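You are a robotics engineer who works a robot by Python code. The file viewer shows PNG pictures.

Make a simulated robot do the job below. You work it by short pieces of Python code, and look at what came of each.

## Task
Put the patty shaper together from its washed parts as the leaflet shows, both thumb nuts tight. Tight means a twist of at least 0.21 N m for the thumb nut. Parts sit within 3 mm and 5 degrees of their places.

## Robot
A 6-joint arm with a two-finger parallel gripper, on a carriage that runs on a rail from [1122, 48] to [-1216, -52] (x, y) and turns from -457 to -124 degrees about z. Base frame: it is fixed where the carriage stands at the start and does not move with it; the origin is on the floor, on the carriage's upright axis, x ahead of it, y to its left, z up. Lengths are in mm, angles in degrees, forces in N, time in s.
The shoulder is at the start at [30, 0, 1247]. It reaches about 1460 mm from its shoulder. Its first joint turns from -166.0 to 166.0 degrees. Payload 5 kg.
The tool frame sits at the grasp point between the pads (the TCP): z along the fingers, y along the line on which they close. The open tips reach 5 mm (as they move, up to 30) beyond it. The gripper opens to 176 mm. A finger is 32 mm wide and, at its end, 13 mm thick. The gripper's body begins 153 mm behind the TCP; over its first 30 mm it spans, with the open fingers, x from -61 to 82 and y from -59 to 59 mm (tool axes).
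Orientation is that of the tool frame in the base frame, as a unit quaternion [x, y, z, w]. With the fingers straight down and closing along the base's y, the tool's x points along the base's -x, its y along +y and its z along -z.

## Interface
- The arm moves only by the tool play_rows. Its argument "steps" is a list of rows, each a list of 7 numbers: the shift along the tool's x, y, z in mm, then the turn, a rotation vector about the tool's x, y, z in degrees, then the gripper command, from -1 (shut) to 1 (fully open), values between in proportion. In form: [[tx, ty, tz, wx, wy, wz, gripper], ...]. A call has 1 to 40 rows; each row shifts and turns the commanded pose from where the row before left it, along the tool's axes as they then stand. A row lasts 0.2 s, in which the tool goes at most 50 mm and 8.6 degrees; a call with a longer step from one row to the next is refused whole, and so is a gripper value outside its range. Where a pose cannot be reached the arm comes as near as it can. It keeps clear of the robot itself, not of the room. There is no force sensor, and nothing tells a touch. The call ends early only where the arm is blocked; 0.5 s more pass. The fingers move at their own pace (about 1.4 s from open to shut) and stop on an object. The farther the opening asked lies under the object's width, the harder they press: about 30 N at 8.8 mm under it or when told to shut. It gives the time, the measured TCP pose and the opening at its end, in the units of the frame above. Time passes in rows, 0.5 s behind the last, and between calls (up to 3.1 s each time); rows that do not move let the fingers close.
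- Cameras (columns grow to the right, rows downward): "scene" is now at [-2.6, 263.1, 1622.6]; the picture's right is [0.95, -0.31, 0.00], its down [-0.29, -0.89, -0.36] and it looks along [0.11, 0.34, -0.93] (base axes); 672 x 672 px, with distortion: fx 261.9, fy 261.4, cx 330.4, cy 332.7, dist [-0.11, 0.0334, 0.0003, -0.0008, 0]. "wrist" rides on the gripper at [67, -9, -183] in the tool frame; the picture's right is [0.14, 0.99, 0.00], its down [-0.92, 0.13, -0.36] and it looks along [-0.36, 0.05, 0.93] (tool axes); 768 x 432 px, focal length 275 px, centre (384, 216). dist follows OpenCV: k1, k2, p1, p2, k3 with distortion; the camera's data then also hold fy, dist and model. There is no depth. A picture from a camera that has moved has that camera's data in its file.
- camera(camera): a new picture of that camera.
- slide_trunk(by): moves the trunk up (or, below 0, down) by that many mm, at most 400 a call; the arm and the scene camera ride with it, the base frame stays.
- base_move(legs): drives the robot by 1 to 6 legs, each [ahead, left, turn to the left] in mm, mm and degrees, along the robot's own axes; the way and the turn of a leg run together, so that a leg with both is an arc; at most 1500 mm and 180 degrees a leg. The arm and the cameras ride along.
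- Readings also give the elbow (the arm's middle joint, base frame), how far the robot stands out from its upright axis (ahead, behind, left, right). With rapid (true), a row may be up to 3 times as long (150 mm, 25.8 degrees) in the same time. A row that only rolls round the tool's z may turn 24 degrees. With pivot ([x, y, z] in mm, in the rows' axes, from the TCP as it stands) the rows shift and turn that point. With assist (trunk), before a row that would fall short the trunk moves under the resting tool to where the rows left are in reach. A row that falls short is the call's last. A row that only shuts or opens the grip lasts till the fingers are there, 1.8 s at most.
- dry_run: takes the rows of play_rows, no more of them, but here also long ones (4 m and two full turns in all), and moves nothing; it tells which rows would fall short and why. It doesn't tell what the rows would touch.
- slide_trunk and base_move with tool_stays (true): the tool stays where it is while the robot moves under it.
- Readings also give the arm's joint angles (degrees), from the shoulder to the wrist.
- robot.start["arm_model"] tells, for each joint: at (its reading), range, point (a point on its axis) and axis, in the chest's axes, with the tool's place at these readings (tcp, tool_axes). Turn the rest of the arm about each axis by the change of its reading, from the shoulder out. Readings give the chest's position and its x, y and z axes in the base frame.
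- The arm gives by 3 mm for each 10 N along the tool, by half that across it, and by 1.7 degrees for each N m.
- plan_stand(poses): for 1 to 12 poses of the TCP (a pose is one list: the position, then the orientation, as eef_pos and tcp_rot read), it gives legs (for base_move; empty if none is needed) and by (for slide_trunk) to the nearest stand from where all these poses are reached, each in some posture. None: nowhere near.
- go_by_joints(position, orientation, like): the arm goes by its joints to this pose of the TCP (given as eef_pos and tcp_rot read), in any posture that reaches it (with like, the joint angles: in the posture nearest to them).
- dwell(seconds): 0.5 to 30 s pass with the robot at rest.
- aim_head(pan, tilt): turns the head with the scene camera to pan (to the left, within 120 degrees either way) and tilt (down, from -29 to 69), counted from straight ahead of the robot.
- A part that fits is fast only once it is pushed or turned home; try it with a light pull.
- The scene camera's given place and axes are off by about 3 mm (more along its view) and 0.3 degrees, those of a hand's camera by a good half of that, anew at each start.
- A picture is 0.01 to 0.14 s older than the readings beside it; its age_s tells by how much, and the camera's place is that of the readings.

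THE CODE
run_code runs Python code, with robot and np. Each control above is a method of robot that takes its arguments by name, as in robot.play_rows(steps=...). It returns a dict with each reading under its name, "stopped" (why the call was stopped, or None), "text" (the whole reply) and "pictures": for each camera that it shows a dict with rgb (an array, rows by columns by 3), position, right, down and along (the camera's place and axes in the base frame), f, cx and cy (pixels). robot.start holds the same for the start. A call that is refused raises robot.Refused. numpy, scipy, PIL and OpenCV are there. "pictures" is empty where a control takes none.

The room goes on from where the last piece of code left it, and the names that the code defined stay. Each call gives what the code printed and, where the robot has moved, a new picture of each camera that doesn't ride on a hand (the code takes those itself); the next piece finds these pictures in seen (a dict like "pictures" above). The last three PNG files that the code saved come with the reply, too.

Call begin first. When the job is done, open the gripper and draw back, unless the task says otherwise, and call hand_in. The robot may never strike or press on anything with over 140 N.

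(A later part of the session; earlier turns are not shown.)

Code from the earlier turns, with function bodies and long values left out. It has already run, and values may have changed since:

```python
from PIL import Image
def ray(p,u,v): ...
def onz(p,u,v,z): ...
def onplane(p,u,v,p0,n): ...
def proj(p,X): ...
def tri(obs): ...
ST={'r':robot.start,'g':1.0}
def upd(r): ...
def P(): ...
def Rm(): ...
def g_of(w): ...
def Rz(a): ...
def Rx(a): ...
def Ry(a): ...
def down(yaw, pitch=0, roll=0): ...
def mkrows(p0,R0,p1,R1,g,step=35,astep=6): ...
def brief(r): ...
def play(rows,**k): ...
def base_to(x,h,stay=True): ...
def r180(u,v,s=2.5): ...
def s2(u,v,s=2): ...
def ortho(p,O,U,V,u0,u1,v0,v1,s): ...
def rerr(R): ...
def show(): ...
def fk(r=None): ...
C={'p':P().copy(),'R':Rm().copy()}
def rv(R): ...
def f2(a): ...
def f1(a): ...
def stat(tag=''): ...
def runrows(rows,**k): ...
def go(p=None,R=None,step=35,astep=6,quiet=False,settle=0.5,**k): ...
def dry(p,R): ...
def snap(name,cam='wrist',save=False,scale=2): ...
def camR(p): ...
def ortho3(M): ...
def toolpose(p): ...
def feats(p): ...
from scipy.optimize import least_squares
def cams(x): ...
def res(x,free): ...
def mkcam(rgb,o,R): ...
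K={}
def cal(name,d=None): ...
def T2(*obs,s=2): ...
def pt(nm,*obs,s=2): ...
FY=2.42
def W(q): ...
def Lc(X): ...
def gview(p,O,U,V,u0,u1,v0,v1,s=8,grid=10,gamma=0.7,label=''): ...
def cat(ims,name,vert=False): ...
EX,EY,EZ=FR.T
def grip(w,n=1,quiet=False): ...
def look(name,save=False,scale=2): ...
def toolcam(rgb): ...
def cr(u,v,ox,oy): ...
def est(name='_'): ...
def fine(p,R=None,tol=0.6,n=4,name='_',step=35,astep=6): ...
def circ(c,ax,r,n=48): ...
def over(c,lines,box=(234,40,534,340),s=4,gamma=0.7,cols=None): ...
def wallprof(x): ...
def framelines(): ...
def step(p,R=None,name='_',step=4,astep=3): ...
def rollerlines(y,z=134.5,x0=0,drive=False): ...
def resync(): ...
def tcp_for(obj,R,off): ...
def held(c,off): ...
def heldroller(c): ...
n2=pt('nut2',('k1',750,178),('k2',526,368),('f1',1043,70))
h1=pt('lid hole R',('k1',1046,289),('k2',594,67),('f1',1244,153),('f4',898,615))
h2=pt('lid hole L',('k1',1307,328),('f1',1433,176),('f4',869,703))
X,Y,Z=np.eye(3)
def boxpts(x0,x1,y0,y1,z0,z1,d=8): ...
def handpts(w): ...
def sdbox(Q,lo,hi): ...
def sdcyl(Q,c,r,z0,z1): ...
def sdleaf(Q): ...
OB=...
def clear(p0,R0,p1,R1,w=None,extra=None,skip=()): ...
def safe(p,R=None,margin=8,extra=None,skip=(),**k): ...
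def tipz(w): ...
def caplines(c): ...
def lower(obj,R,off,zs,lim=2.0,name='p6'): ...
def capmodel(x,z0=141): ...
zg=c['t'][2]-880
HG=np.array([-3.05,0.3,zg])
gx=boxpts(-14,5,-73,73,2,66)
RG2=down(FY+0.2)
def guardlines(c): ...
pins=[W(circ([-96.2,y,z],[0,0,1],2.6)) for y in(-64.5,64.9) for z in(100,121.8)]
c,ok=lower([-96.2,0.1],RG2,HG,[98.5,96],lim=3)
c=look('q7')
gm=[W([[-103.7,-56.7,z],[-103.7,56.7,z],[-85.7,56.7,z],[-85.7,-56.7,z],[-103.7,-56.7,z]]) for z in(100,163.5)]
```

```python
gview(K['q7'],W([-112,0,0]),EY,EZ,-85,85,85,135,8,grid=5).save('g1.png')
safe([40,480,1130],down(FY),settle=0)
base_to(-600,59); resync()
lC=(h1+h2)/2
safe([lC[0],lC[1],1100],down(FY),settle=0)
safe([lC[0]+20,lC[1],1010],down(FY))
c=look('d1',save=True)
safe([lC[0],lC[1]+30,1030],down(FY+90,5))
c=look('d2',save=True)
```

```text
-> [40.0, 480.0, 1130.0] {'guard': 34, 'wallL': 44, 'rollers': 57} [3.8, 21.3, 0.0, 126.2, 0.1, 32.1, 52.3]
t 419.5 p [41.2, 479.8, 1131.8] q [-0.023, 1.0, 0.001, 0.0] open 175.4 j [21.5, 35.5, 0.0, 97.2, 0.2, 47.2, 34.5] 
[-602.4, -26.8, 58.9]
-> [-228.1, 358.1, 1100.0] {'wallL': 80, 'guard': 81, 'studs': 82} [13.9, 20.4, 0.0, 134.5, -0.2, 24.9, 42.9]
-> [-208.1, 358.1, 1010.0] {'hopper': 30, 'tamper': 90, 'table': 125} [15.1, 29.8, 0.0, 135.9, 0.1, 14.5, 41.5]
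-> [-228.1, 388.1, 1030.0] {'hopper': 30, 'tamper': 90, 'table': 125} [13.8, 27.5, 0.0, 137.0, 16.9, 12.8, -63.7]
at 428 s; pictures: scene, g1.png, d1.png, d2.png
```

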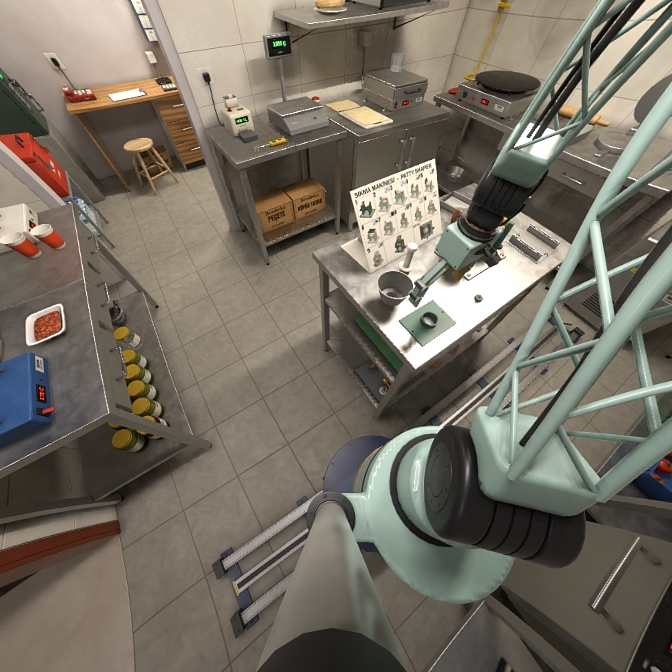

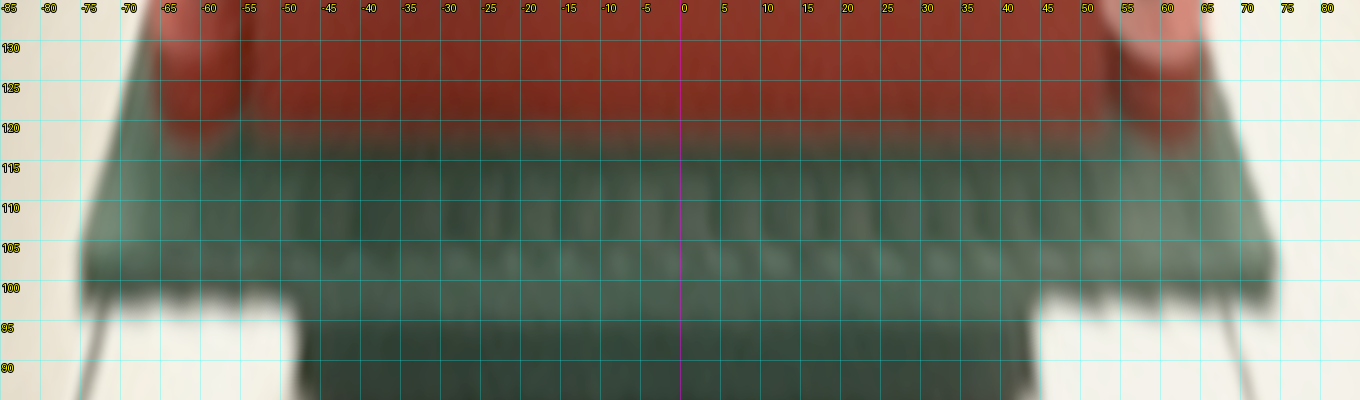

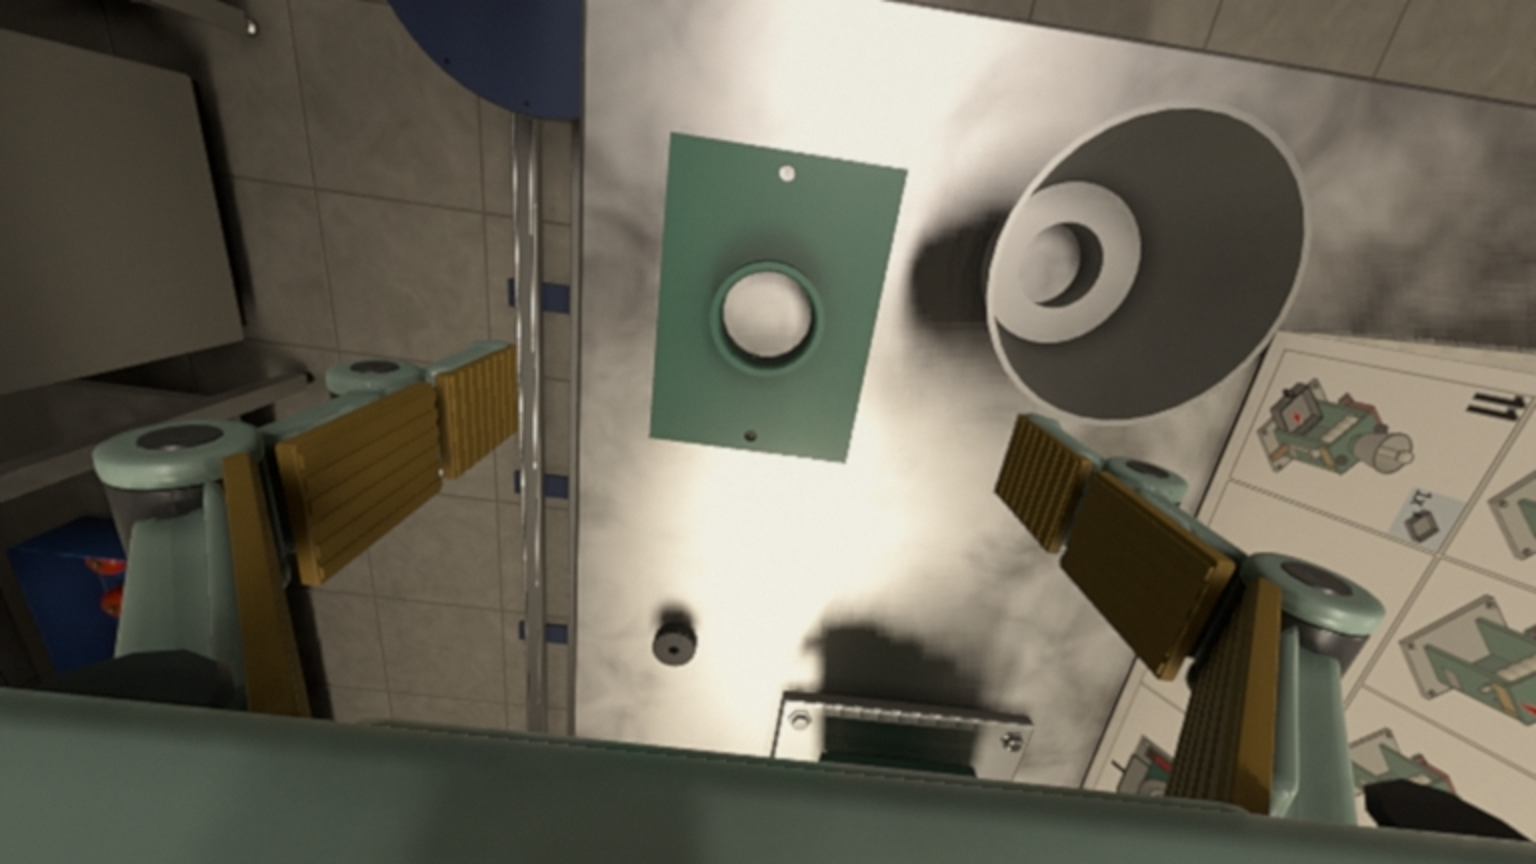

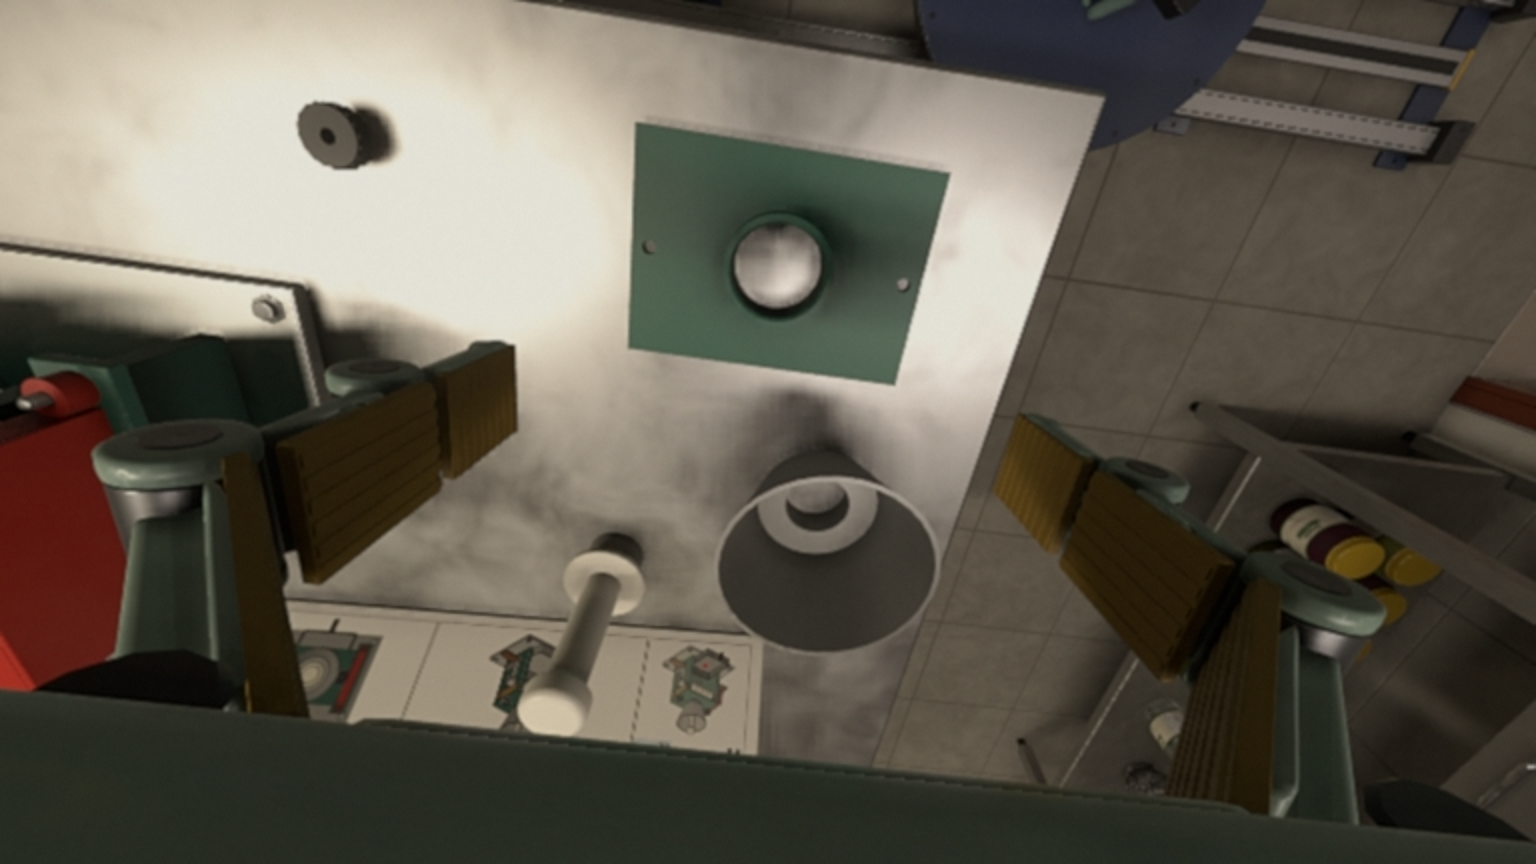

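```python
a=pt('lid c1',('d1',671,131),('d2',950,173),('k1',1406,213),('q6',1461,51))
b=pt('lid c2',('d1',908,170),('d2',895,385),('k1',1258,424),('q6',1355,256))
cc=pt('lid c3',('d1',846,463),('d2',628,348),('k1',991,383),('q6',1126,216))
d=pt('lid c4',('d1',649,437),('d2',636,122),('k1',1075,160),('q6',1201,2))
print((a+b+cc+d)/4,np.linalg.norm(a-b),np.linalg.norm(b-cc),np.degrees(np.arctan2(*(cc+d-a-b)[[1,0]])))
def fitcirc(obs,z0=None,s=2):
    def f(x):
        return np.concatenate([[np.hypot(*(onz(K[k],*s2(u,v,s),x[2])[:2]-x[:2]))-x[3] for u,v in P_] for k,P_ in obs.items()]+([[ (x[2]-z0)*100]] if z0 else []))
    k=list(obs)[0]; q=np.array([onz(K[k],*s2(u,v,s),z0 or 930) for u,v in obs[k]])
    r=least_squares(f,[*q.mean(0),30]); print(f1(r.x),'rms',np.round(np.sqrt((r.fun**2).mean()),2)); return r.x
hr=fitcirc({'d1':[(1190,103),(1310,225),(1115,425),(986,290),(1040,168),(1270,345)],'d2':[(717,570),(830,653),(941,555),(828,475)],'q6':[(1425,299),(1482,365),(1335,499),(1255,430)]})
hb=fitcirc({'d1':[(1080,181),(1141,248),(1045,343),(1040,190)],'d2':[(758,505),(817,554),(878,505)],'q6':[(1329,360),(1275,424)]})
hi=fitcirc({'d1':[(1065,222),(1103,258),(1053,308),(1025,290)],'d2':[(786,503),(817,531),(849,503)]})
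co=fitcirc({'d1':[(711,318),(824,318),(768,261),(766,378)],'d2':[(727,265),(832,268),(780,212),(779,321)],'k1':[(1138,335),(1262,300),(1210,259),(1185,373)],'q6':[(1262,145),(1363,115),(1322,79),(1300,188)]})
lC=(a+b+cc+d)/4
cat([gview(K[k],[lC[0],lC[1],lC[2]],EX,EY,-90,90,-65,65,4.2,label=k) for k in('d1','d2')],'g1')
```

```text
lid c1 [-308.3, 294.9, 887.5] [0.4, 1.0, 0.5, 0.6]
lid c2 [-312.6, 413.8, 887.5] [0.4, 0.6, 0.4, 0.3]
lid c3 [-149.6, 419.2, 887.9] [0.8, 0.4, 1.5, 0.4]
lid c4 [-144.7, 301.1, 886.6] [0.9, 0.7, 0.7, 0.9]
[-228.8  357.3  887.4] 118.9758754858557 163.05634765347565 2.033367007165326
[-282.2, 499.1, 969.0, 61.7] rms 1.3
[-282.0, 499.1, 903.6, 39.1] rms 0.57
[-282.0, 499.6, 901.4, 20.7] rms 0.41
[-228.6, 357.2, 905.4, 29.0] rms 1.32
at 428 s; pictures: g1.png
```

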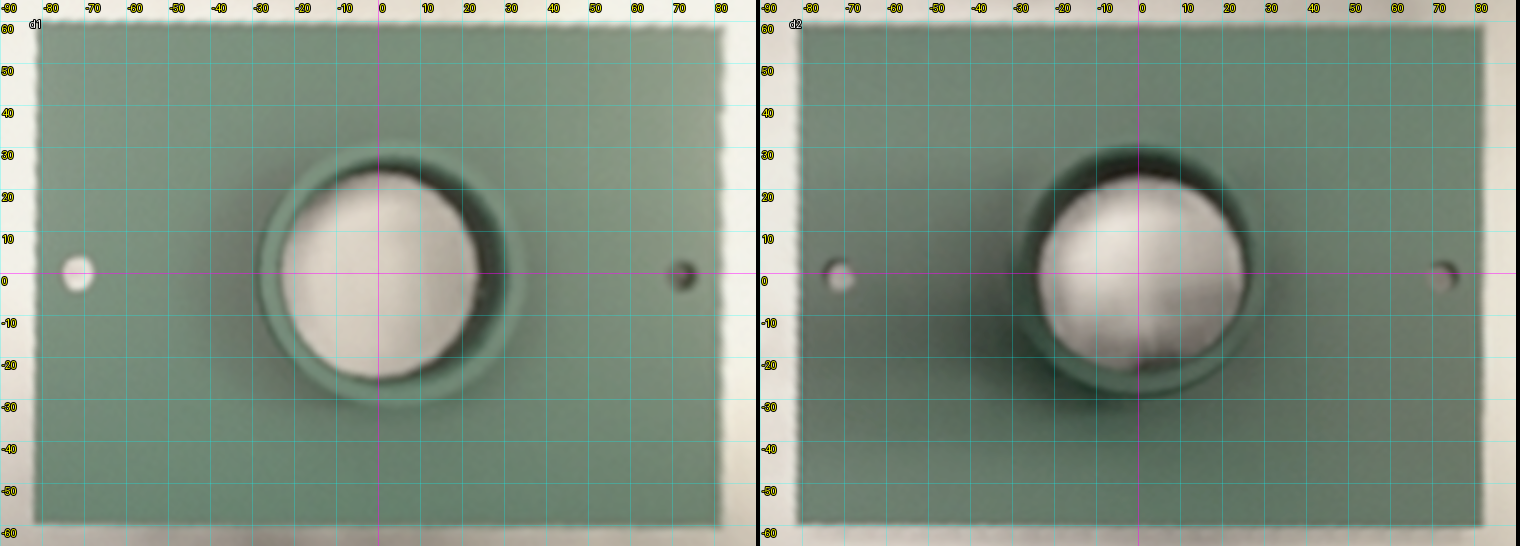

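```python
def sdhop(Q):
    r=np.clip(39+(Q[:,2]-903)/66*23,25,62); d=np.c_[np.hypot(Q[:,0]+282,Q[:,1]-499)-r,Q[:,2]-970]
    return np.linalg.norm(np.maximum(d,0),axis=1)+np.minimum(d.max(1),0)
OB['hopper']=sdhop
RL=down(2.1)
safe([lC[0],lC[1],1040],RL,settle=0)
grip(74)
print(clear(C['p'],RL,np.array([lC[0],lC[1],918]),RL))
safe([lC[0],lC[1]-0.3,945],RL,step=25)
c=fine([lC[0],lC[1]-0.3,925],RL,n=2,step=10,name='p1')
c=step([lC[0],lC[1]-0.3,919]); c=step([lC[0],lC[1]-0.3,917])
```

```text
-> [-228.8, 357.3, 1040.0] {'hopper': 61, 'tamper': 110, 'table': 143} [13.9, 26.0, 0.0, 137.3, 0.3, 16.4, 42.8]
grip 74 -> 73.2 t 432.8
{'table': 9, 'hopper': 9, 'tamper': 126}
-> [-228.8, 357.0, 945.0] {'hopper': 19, 'table': 36, 'tamper': 127} [13.8, 36.5, 0.0, 139.1, 0.8, 4.5, 42.3]
fine 1 local [-396.3, -142.6, 45.6] err [-0.2, 1.1, 0.6] [0.09, 0.09, -0.13] t 436.9 op 73.6 j [13.9, 38.7, 0.0, 138.9, 1.4, 2.4, 41.6]
cmd [-396.1, -143.8, 39.0] at [-396.3, -142.6, 40.4] d [-0.2, 1.2, 1.4] dR [0.04, 0.03, -0.16] op 73.7 t 438.1
cmd [-396.1, -143.8, 37.0] at [-396.7, -143.0, 40.2] d [-0.6, 0.8, 3.2] dR [0.13, 0.05, -0.13] op 73.4 t 439.0
at 439 s; pictures: scene
```

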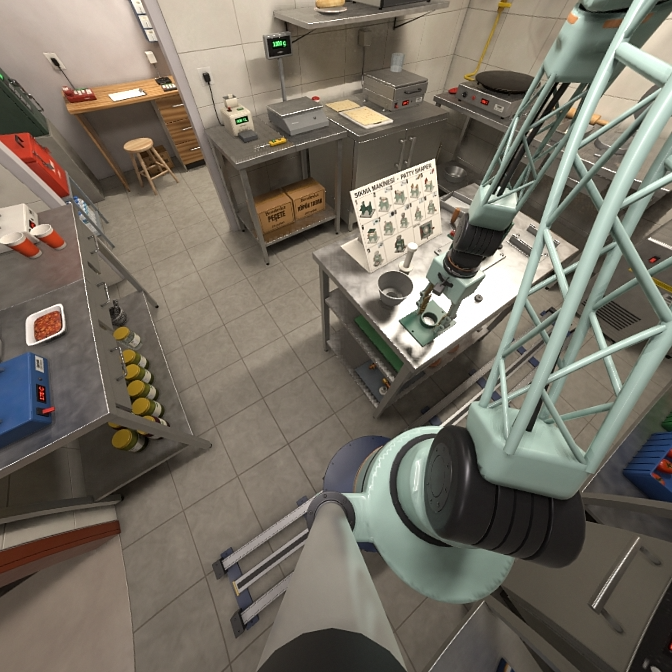

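```python
c=step([lC[0],lC[1]-0.8,920.3])
grip(0); upd(robot.dwell(seconds=0.5)); c=look('p2'); print(c['t'],ST['r']['opening'])
zl=c['t'][2]-887.4
step(C['p']+[0,0,5],step=3,name='p3')
upd(robot.dwell(seconds=1)); look('p4'); print(ST['r']['opening'])
cat([gview(toolcam(K[k]['rgb']),[0,0,zl],[-1,0,0],[0,1,0],-90,90,-65,65,4.2,label=k) for k in('p2','p4')],'g1')
Image.fromarray(K['p4']['rgb']).resize((1536,864),Image.BICUBIC).save('g2.png')
```

```text
cmd [-396.1, -144.3, 40.3] at [-396.9, -143.1, 42.5] d [-0.7, 1.2, 2.2] dR [0.06, 0.05, -0.13] op 73.6 t 440.1
grip 0 -> 58.6 t 441.1
[-229.6  357.7  922.4] 58.6
cmd [-396.1, -144.3, 45.3] at [-397.0, -142.6, 46.4] d [-0.8, 1.7, 1.1] dR [0.16, 0.04, -0.11] op 58.6 t 442.9
58.6
at 444 s; pictures: scene, g1.png, g2.png
```

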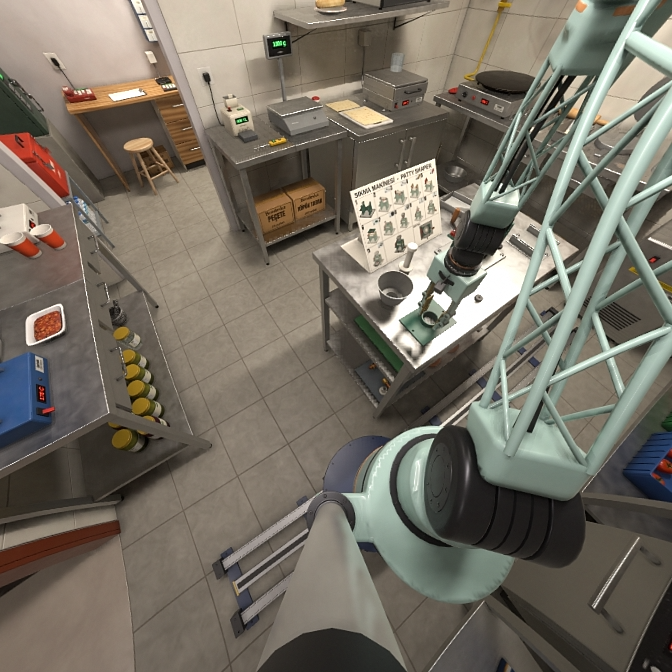

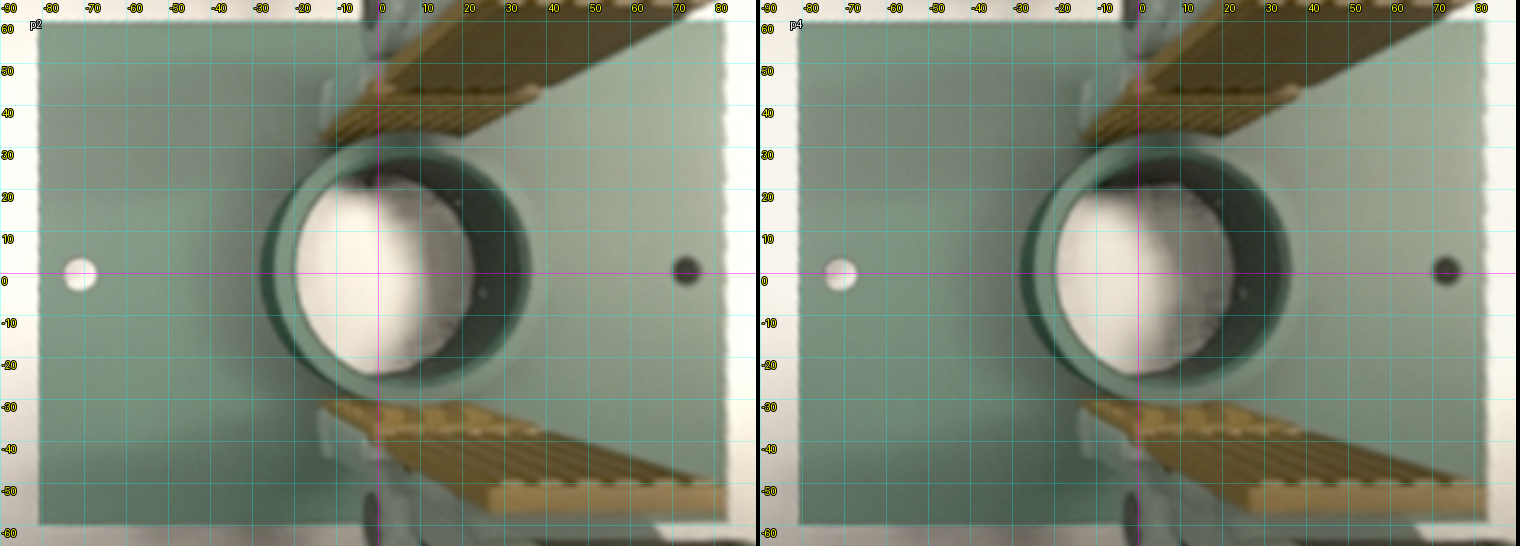

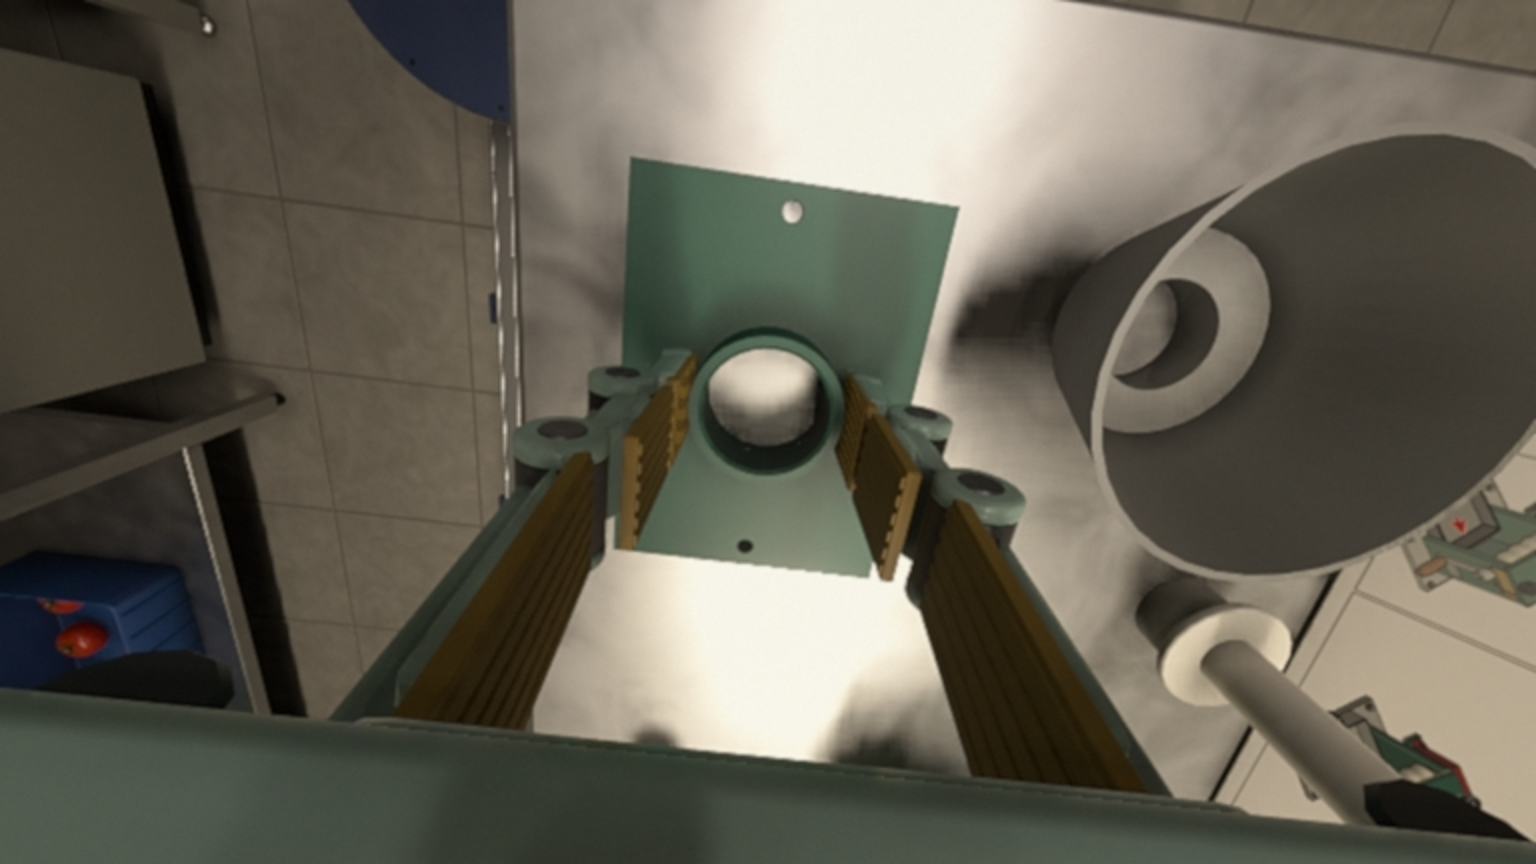

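```python
c=step([lC[0],lC[1]-0.8,920.3],step=2)
grip(72)
for z in (917,914.5,912.5):
    c=step([lC[0],lC[1]-0.8,z]); print(c['t'],ST['r']['joint angles'])
    if c['t'][2]>z+4.0: break
```

```text
cmd [-396.1, -144.3, 40.3] at [-395.9, -145.2, 42.2] d [0.2, -0.9, 1.9] dR [0.06, 0.07, -0.19] op 58.6 t 445.3
grip 72 -> 72.4 t 446.1
cmd [-396.1, -144.3, 37.0] at [-395.6, -145.0, 38.4] d [0.5, -0.7, 1.4] dR [-0.03, 0.06, -0.18] op 72.4 t 447.2
[-228.2  355.8  918.4] [14.1, 39.4, 0.0, 139.0, 1.9, 1.5, 40.9]
cmd [-396.1, -144.3, 34.5] at [-396.5, -144.8, 36.9] d [-0.4, -0.5, 2.4] dR [0.1, 0.04, -0.18] op 72.4 t 448.3
[-229.2  355.9  916.9] [14.0, 39.6, 0.0, 139.1, 1.5, 1.3, 41.4]
cmd [-396.1, -144.3, 32.5] at [-396.5, -144.6, 36.8] d [-0.4, -0.3, 4.3] dR [0.08, 0.07, -0.18] op 72.4 t 449.1
[-229.1  356.1  916.8] [14.0, 39.7, 0.0, 139.0, 1.5, 1.4, 41.4]
at 449 s; pictures: scene
```

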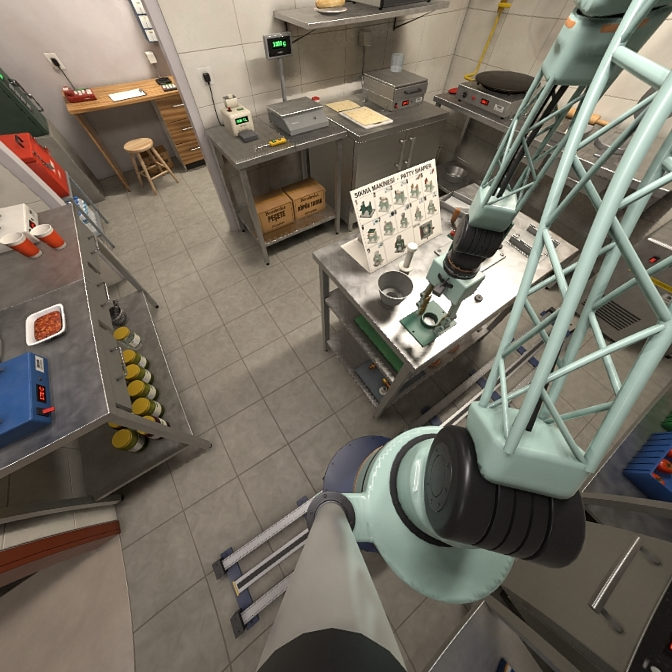

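```python
c=step([lC[0],lC[1]-0.3,915.2])
grip(0); upd(robot.dwell(seconds=0.5)); c=look('p2'); print(c['t'],ST['r']['opening'])
zl=c['t'][2]-887.4
step(C['p']+[0,0,6],step=3,name='p3')
step(C['p']+[0,-8,30],step=10,name='p4')
cat([gview(toolcam(K[k]['rgb']),[0,0,zl],[-1,0,0],[0,1,0],-90,90,-18,18,8,label=k,grid=5) for k in('p2','p4')],'g1',True)
```

```text
cmd [-396.1, -143.8, 35.2] at [-395.9, -143.4, 36.8] d [0.2, 0.3, 1.6] dR [0.08, 0.11, -0.12] op 72.4 t 450.2
grip 0 -> 58.8 t 451.3
[-228.7  357.   917.6] 58.8
cmd [-396.1, -143.8, 41.2] at [-396.2, -142.8, 40.5] d [-0.1, 1.0, -0.7] dR [-0.01, 0.14, -0.09] op 58.8 t 453.2
cmd [-396.5, -151.8, 71.2] at [-396.8, -151.9, 72.3] d [-0.4, -0.2, 1.1] dR [0.07, 0.09, -0.02] op 58.8 t 454.8
at 455 s; pictures: scene, g1.png
```

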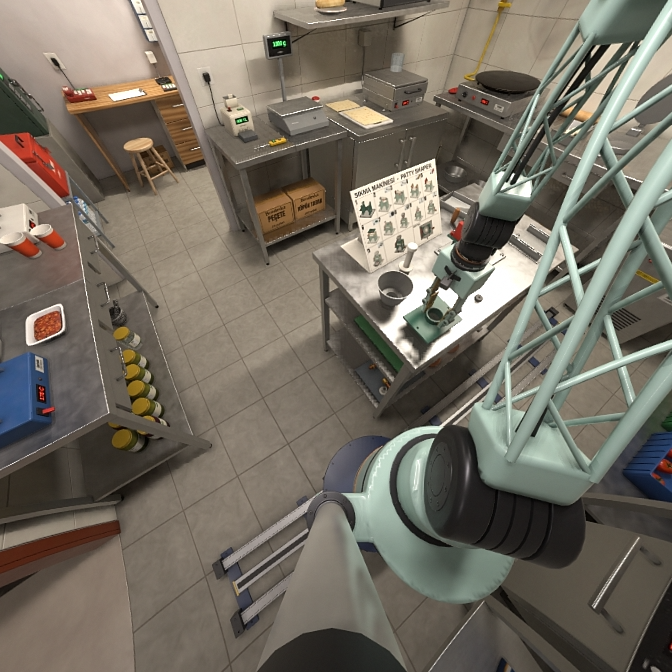

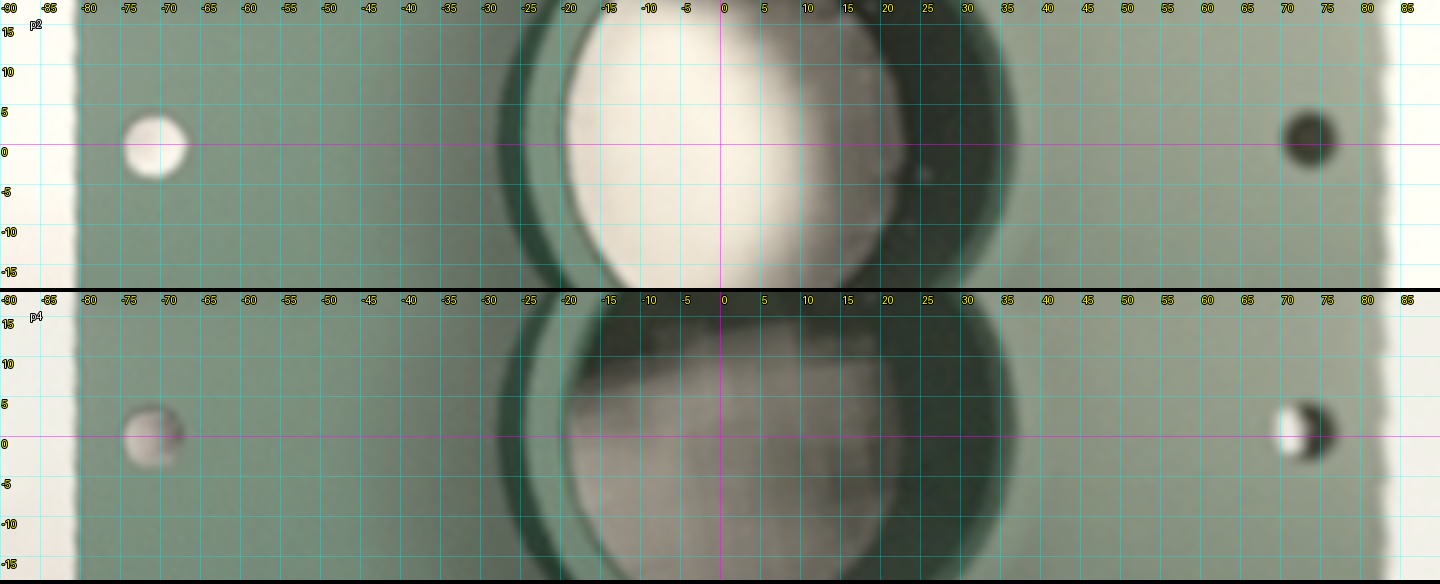

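```python
HL=np.array([-1.3,0.1,zl+6.5]); lx=boxpts(-83,83,-60,60,zl,zl+7)
go([C['p'][0],C['p'][1],1140],step=25,quiet=True,settle=0)
RL2=down(FY-0.36)
safe(tcp_for([0,0,220],RL2,HL),RL2,extra=lx,step=25)
c=fine(tcp_for([0,0,198],RL2,HL),RL2,n=3,step=8,name='p5',tol=0.5); print(held(c,HL))
def lidlines(c):
    f=lambda q:c['t']+np.array(q,float)@c['R'].T
    return [f(circ([x,y,zl+dz],[0,0,1],3.8)) for x,y in((70.7,-.35),(-73.3,.55)) for dz in(0,6.5)]
studs=[W(circ([x,0,192.5],[0,0,1],3)) for x in(-72,72)]
def two(c,name='g2'):
    ims=[]
    for x in(-72,72):
        q=proj(c,W([x,0,192]))[0].astype(int)
        ims.append(over(c,lidlines(c)+studs,box=(q[0]-22,q[1]-22,q[0]+22,q[1]+22),s=14,cols=[(0,255,255,200)]*4+[(255,0,0,220)]*2))
    cat(ims,name)
two(c)
```

```text
-> [159.6, 517.2, 1136.7] {'studs': 29, 'wallL': 50, 'wallR': 50} [24.2, 44.2, 0.0, 77.5, 0.1, 58.3, 32.6]
fine 2 local [-2.1, -0.3, 234.7] err [-0.8, -0.2, 0.0] [-0.1, 0.14, -0.13] t 464.5 op 58.8 j [24.2, 45.2, 0.0, 78.8, 0.1, 56.1, 32.6]
[ -0.9  -0.3 198. ]
at 465 s; pictures: scene, g2.png
```

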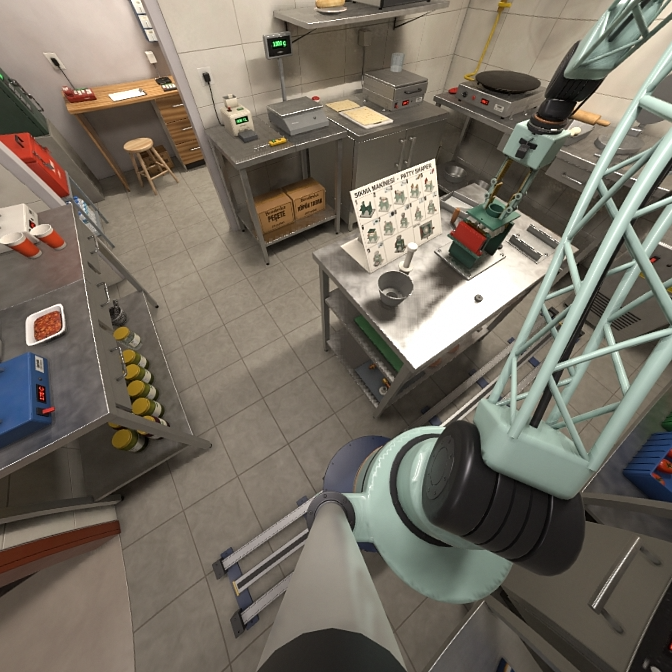

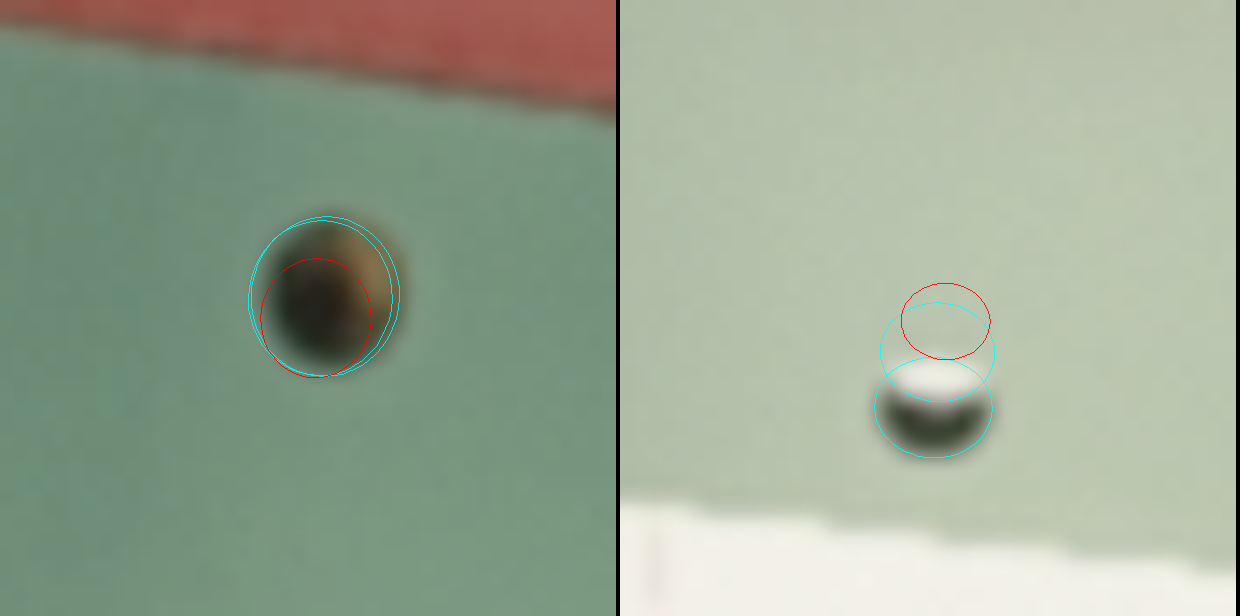

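```python
c,ok=lower([0,0],RL2,HL,[194,190,186,180,173],lim=2.5)
two(c)
```

```text
cmd [-1.3, -0.1, 230.7] at [-2.1, -1.0, 231.0] d [-0.8, -0.9, 0.3] dR [0.03, 0.04, -0.12] op 58.8 t 465.7
   obj [-0.8, -0.9, 194.3]
cmd [-1.3, -0.1, 226.7] at [-1.3, -0.8, 227.3] d [0.0, -0.7, 0.7] dR [0.04, 0.15, -0.01] op 58.8 t 466.9
   obj [-0.1, -0.7, 190.6]
cmd [-1.3, -0.1, 222.7] at [-2.1, 0.3, 223.0] d [-0.8, 0.4, 0.3] dR [0.09, 0.17, -0.02] op 58.8 t 468.0
   obj [-0.9, 0.5, 186.3]
cmd [-1.3, -0.1, 216.7] at [-1.0, -1.4, 217.9] d [0.3, -1.3, 1.2] dR [0.36, -0.17, 0.03] op 58.8 t 469.3
   obj [0.4, -1.1, 181.3]
cmd [-1.3, -0.1, 209.7] at [-1.3, -0.7, 210.2] d [-0.0, -0.6, 0.6] dR [0.29, -0.06, -0.03] op 58.8 t 470.5
   obj [0.0, -0.4, 173.6]
at 471 s; pictures: scene, g2.png
```

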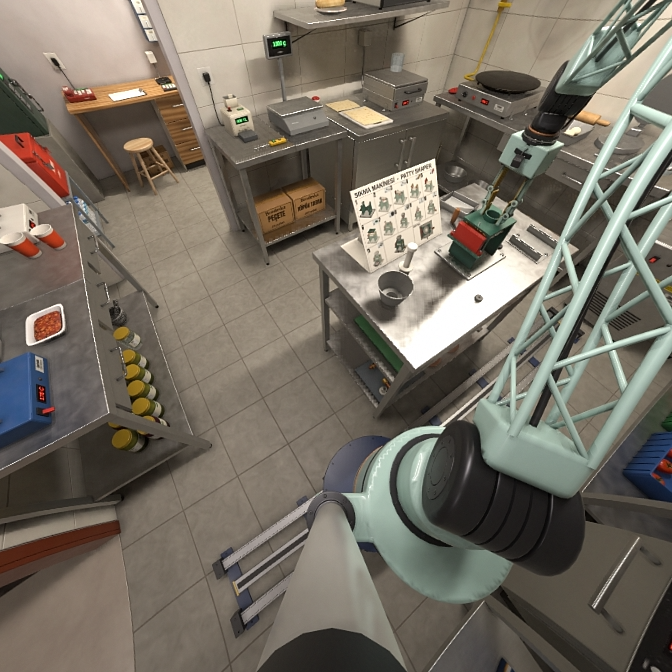

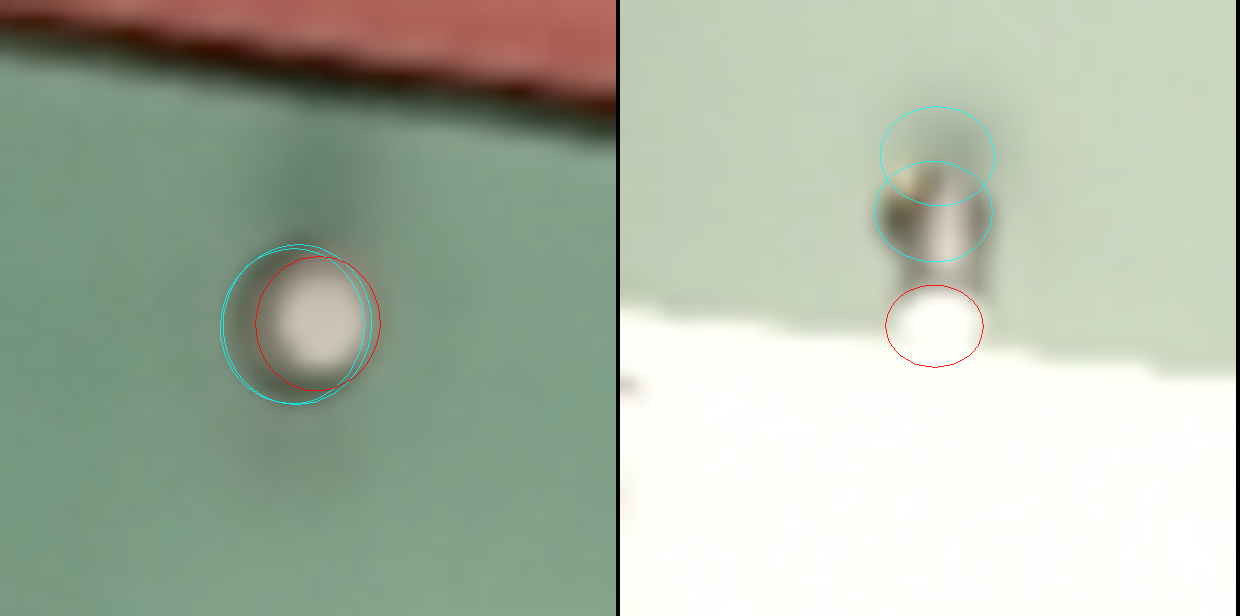

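```python
c,ok=lower([0,0.3],RL2,HL,[169,166],lim=3)
step(tcp_for([0,0.3,169],RL2,HL))
grip(76); upd(robot.dwell(seconds=0.5))
go(C['p']+[0,0,50],step=15,quiet=True)
OB['lid']=lambda Q:np.minimum(sdbox(Lc(Q),[-82,-60,169],[82,60,177]),sdcyl(Lc(Q),[0,0],30,170,196))
OB['studs']=lambda Q:np.minimum(sdcyl(Lc(Q),[-72,0],3,0,193),sdcyl(Lc(Q),[72,0],3,0,193))
grip(176)
safe(W([0,-60,215]),down(FY+90,25))
c=look('q8',save=True)
base_to(-450,59); resync()
safe([10,360,1100],down(FY+90,0))
safe([5,345,960],down(FY+90,0))
c=look('n1')
safe([30,335,950],down(FY,25))
c=look('n2')
def cropat(c,X,h=30,s=10,gamma=0.5):
    q=proj(c,X)[0].astype(int); return over(c,[],box=(q[0]-h,q[1]-h,q[0]+h,q[1]+h),s=s,gamma=gamma)
cat([cropat(K[k],n2-[0,0,6]) for k in('n1','n2')],'g1')
```

```text
cmd [-1.3, 0.2, 205.7] at [-1.3, -0.4, 206.9] d [0.0, -0.6, 1.3] dR [0.07, -0.16, -0.07] op 58.8 t 471.7
   obj [0.1, -0.2, 170.3]
cmd [-1.3, 0.2, 202.7] at [-1.3, -0.3, 207.1] d [0.0, -0.5, 4.5] dR [0.08, -0.16, -0.05] op 58.8 t 472.6
   obj [0.1, -0.2, 170.5]
cmd [-1.3, 0.2, 205.7] at [-1.4, -0.4, 207.0] d [-0.1, -0.6, 1.3] dR [0.08, -0.15, -0.05] op 58.8 t 473.5
grip 76 -> 76.4 t 474.3
grip 176 -> 176.0 t 477.7
-> [163.4, 457.4, 1095.0] {'lid': 30, 'studs': 35, 'wallL': 37} [36.2, 41.2, 0.0, 95.1, 37.5, 40.8, -98.2]
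t 485.8 p [161.9, 456.3, 1094.9] q [0.706, -0.674, -0.156, -0.151] open 176.0 j [31.7, 32.6, 0.0, 115.0, 49.1, 30.6, -108.0] 
[-453.7, -15.1, 59.0]
-> [10.0, 360.0, 1100.0] {'lid': 30, 'wallR': 37, 'wallL': 38} [20.5, 23.9, 0.0, 127.2, 0.0, 28.9, -54.0]
-> [5.0, 345.0, 960.0] {'guard': 68, 'ledge': 72, 'lid': 74} [21.5, 36.0, 0.0, 132.4, 0.1, 11.5, -55.1]
-> [30.0, 335.0, 950.0] {'ledge': 24, 'guard': 27, 'rollers': 39} [14.2, 39.0, 0.0, 144.7, 37.3, -27.9, 5.6]
at 495 s; pictures: scene, q8.png, g1.png
```

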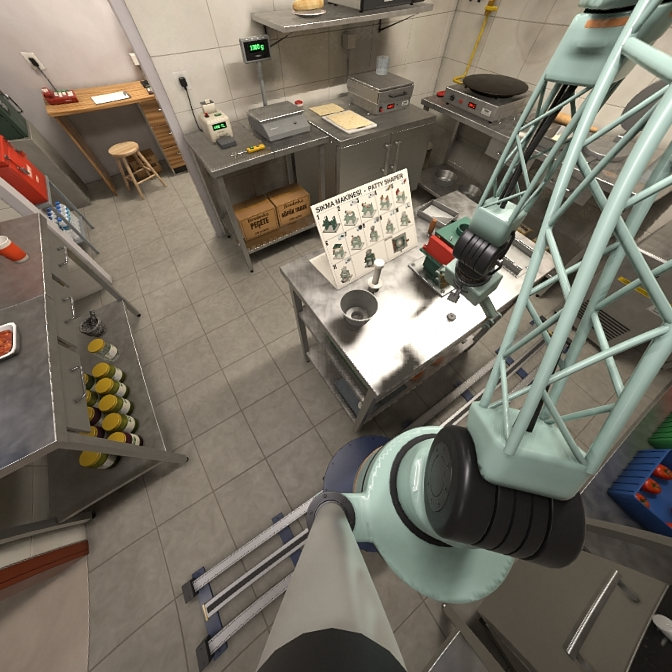

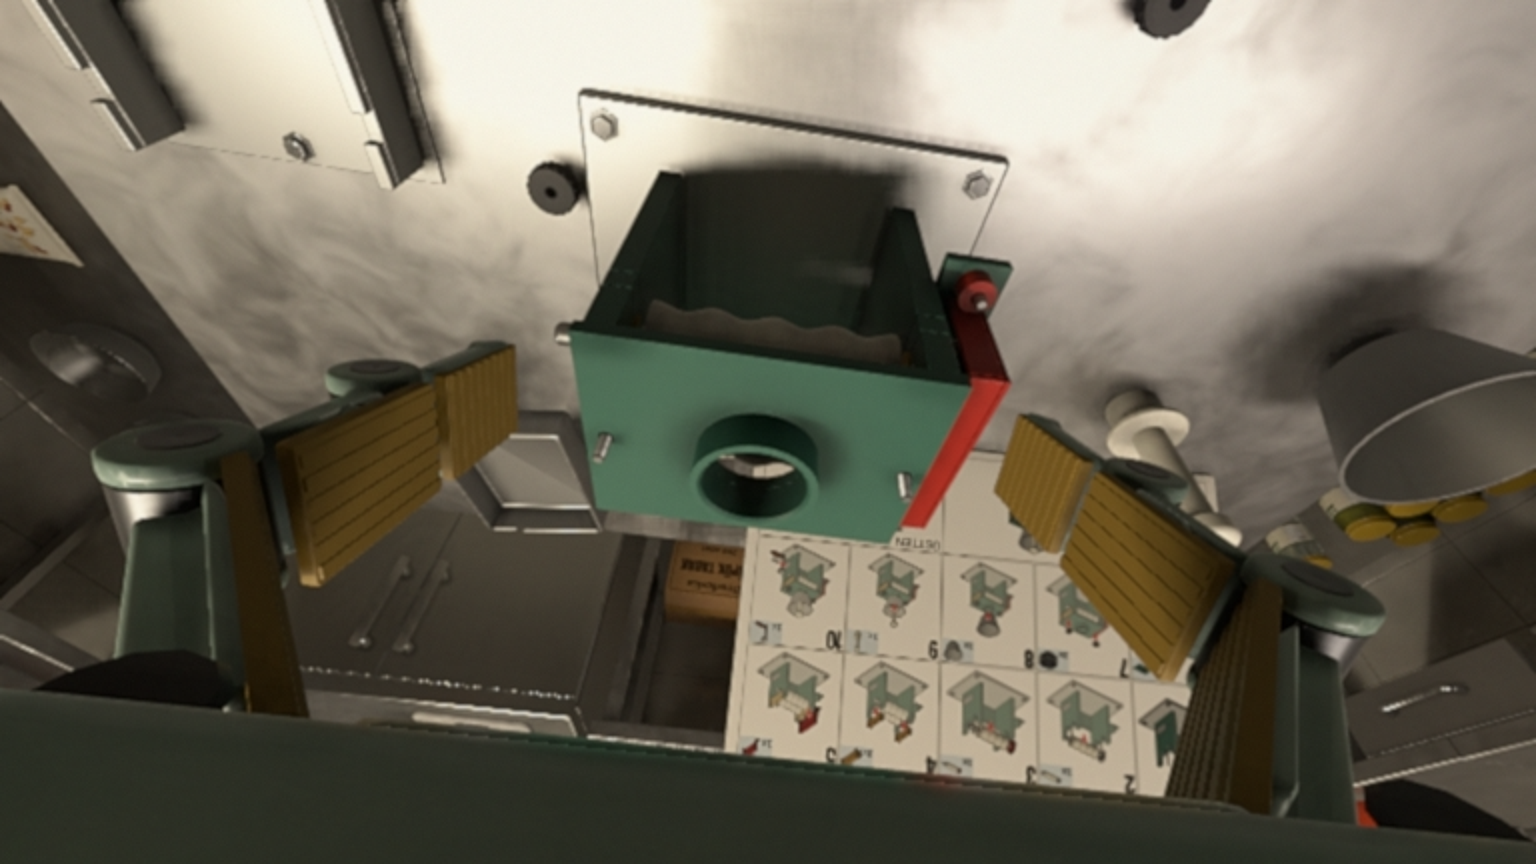

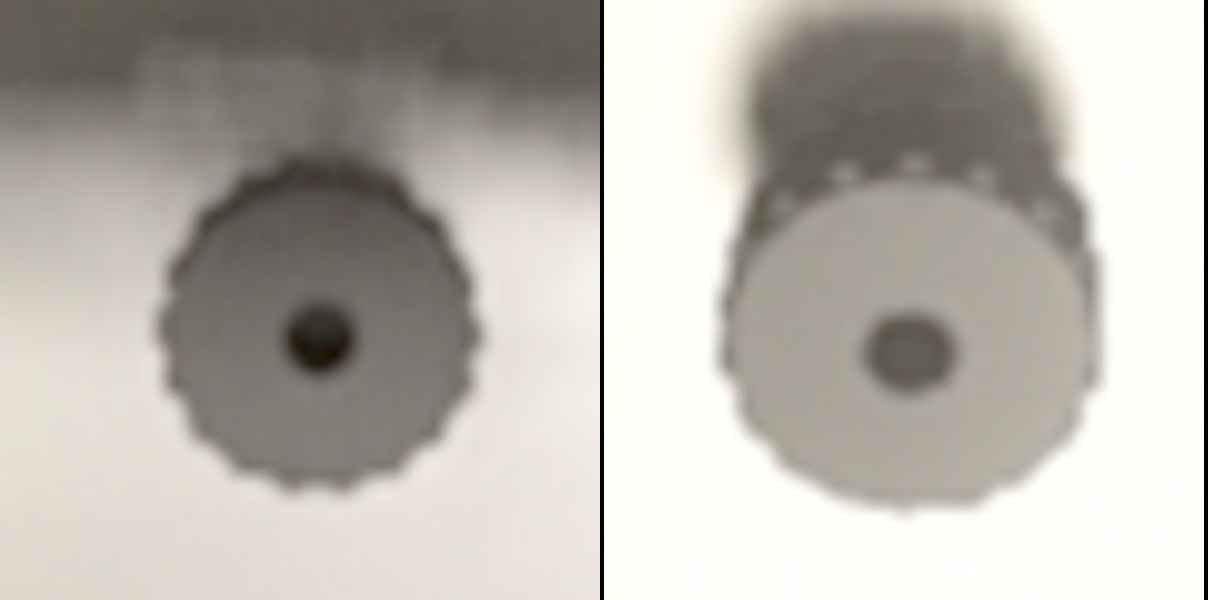

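```python
safe([5,345,960],down(FY+90,0))
safe([5,345,1020],down(FY+90,0))
r=upd(robot.slide_trunk(by=-130,tool_stays=True)); print(r['text']); resync()
nA=pt('nutA',('k1',750,178),('k2',526,368),('d2',328,135),('d1',673,650))
cat([gview(K[k],nA,X,Y,-25,25,-25,25,12,label=k,grid=5,gamma=0.5) for k in('n1','n2')],'g1')
```

```text
-> [5.0, 345.0, 960.0] {'ledge': 24, 'guard': 27, 'rollers': 39} [21.3, 36.1, 0.0, 132.5, -0.8, 11.2, -54.2]
-> [5.0, 345.0, 1020.0] {'guard': 71, 'lid': 74, 'ledge': 75} [21.2, 30.5, 0.0, 131.6, -0.5, 17.7, -54.4]
clock: 502.9
eef_pos: [6.1, 347.0, 1018.4]
tcp_rot: [0.723, -0.691, 0.001, 0.0]
opening: 176.0
joint angles: [21.2, 19.2, 0.0, 126.9, -0.2, 33.7, -54.7]
elbow: [-233.1, 163.4, 1715.6]
trunk travel left (down, up): [-84.0, 266.0]
robot x, y, heading: [-453.6, -15.1, 59.0]
stands out: [1109.0, 662.0, 905.0, 1578.0]
chest position: [-451.1, -19.3, 1117.3]
chest axes: [[0.5165, 0.8563, 0.0001], [-0.8563, 0.5165, 0.0], [0.0, 0.0, 1.0]]
head pan, tilt: [0.0, 60.0]
nutA [3.2, 334.3, 897.4] [0.6, 0.4, 0.5, 0.5]
at 503 s; pictures: scene, g1.png
```

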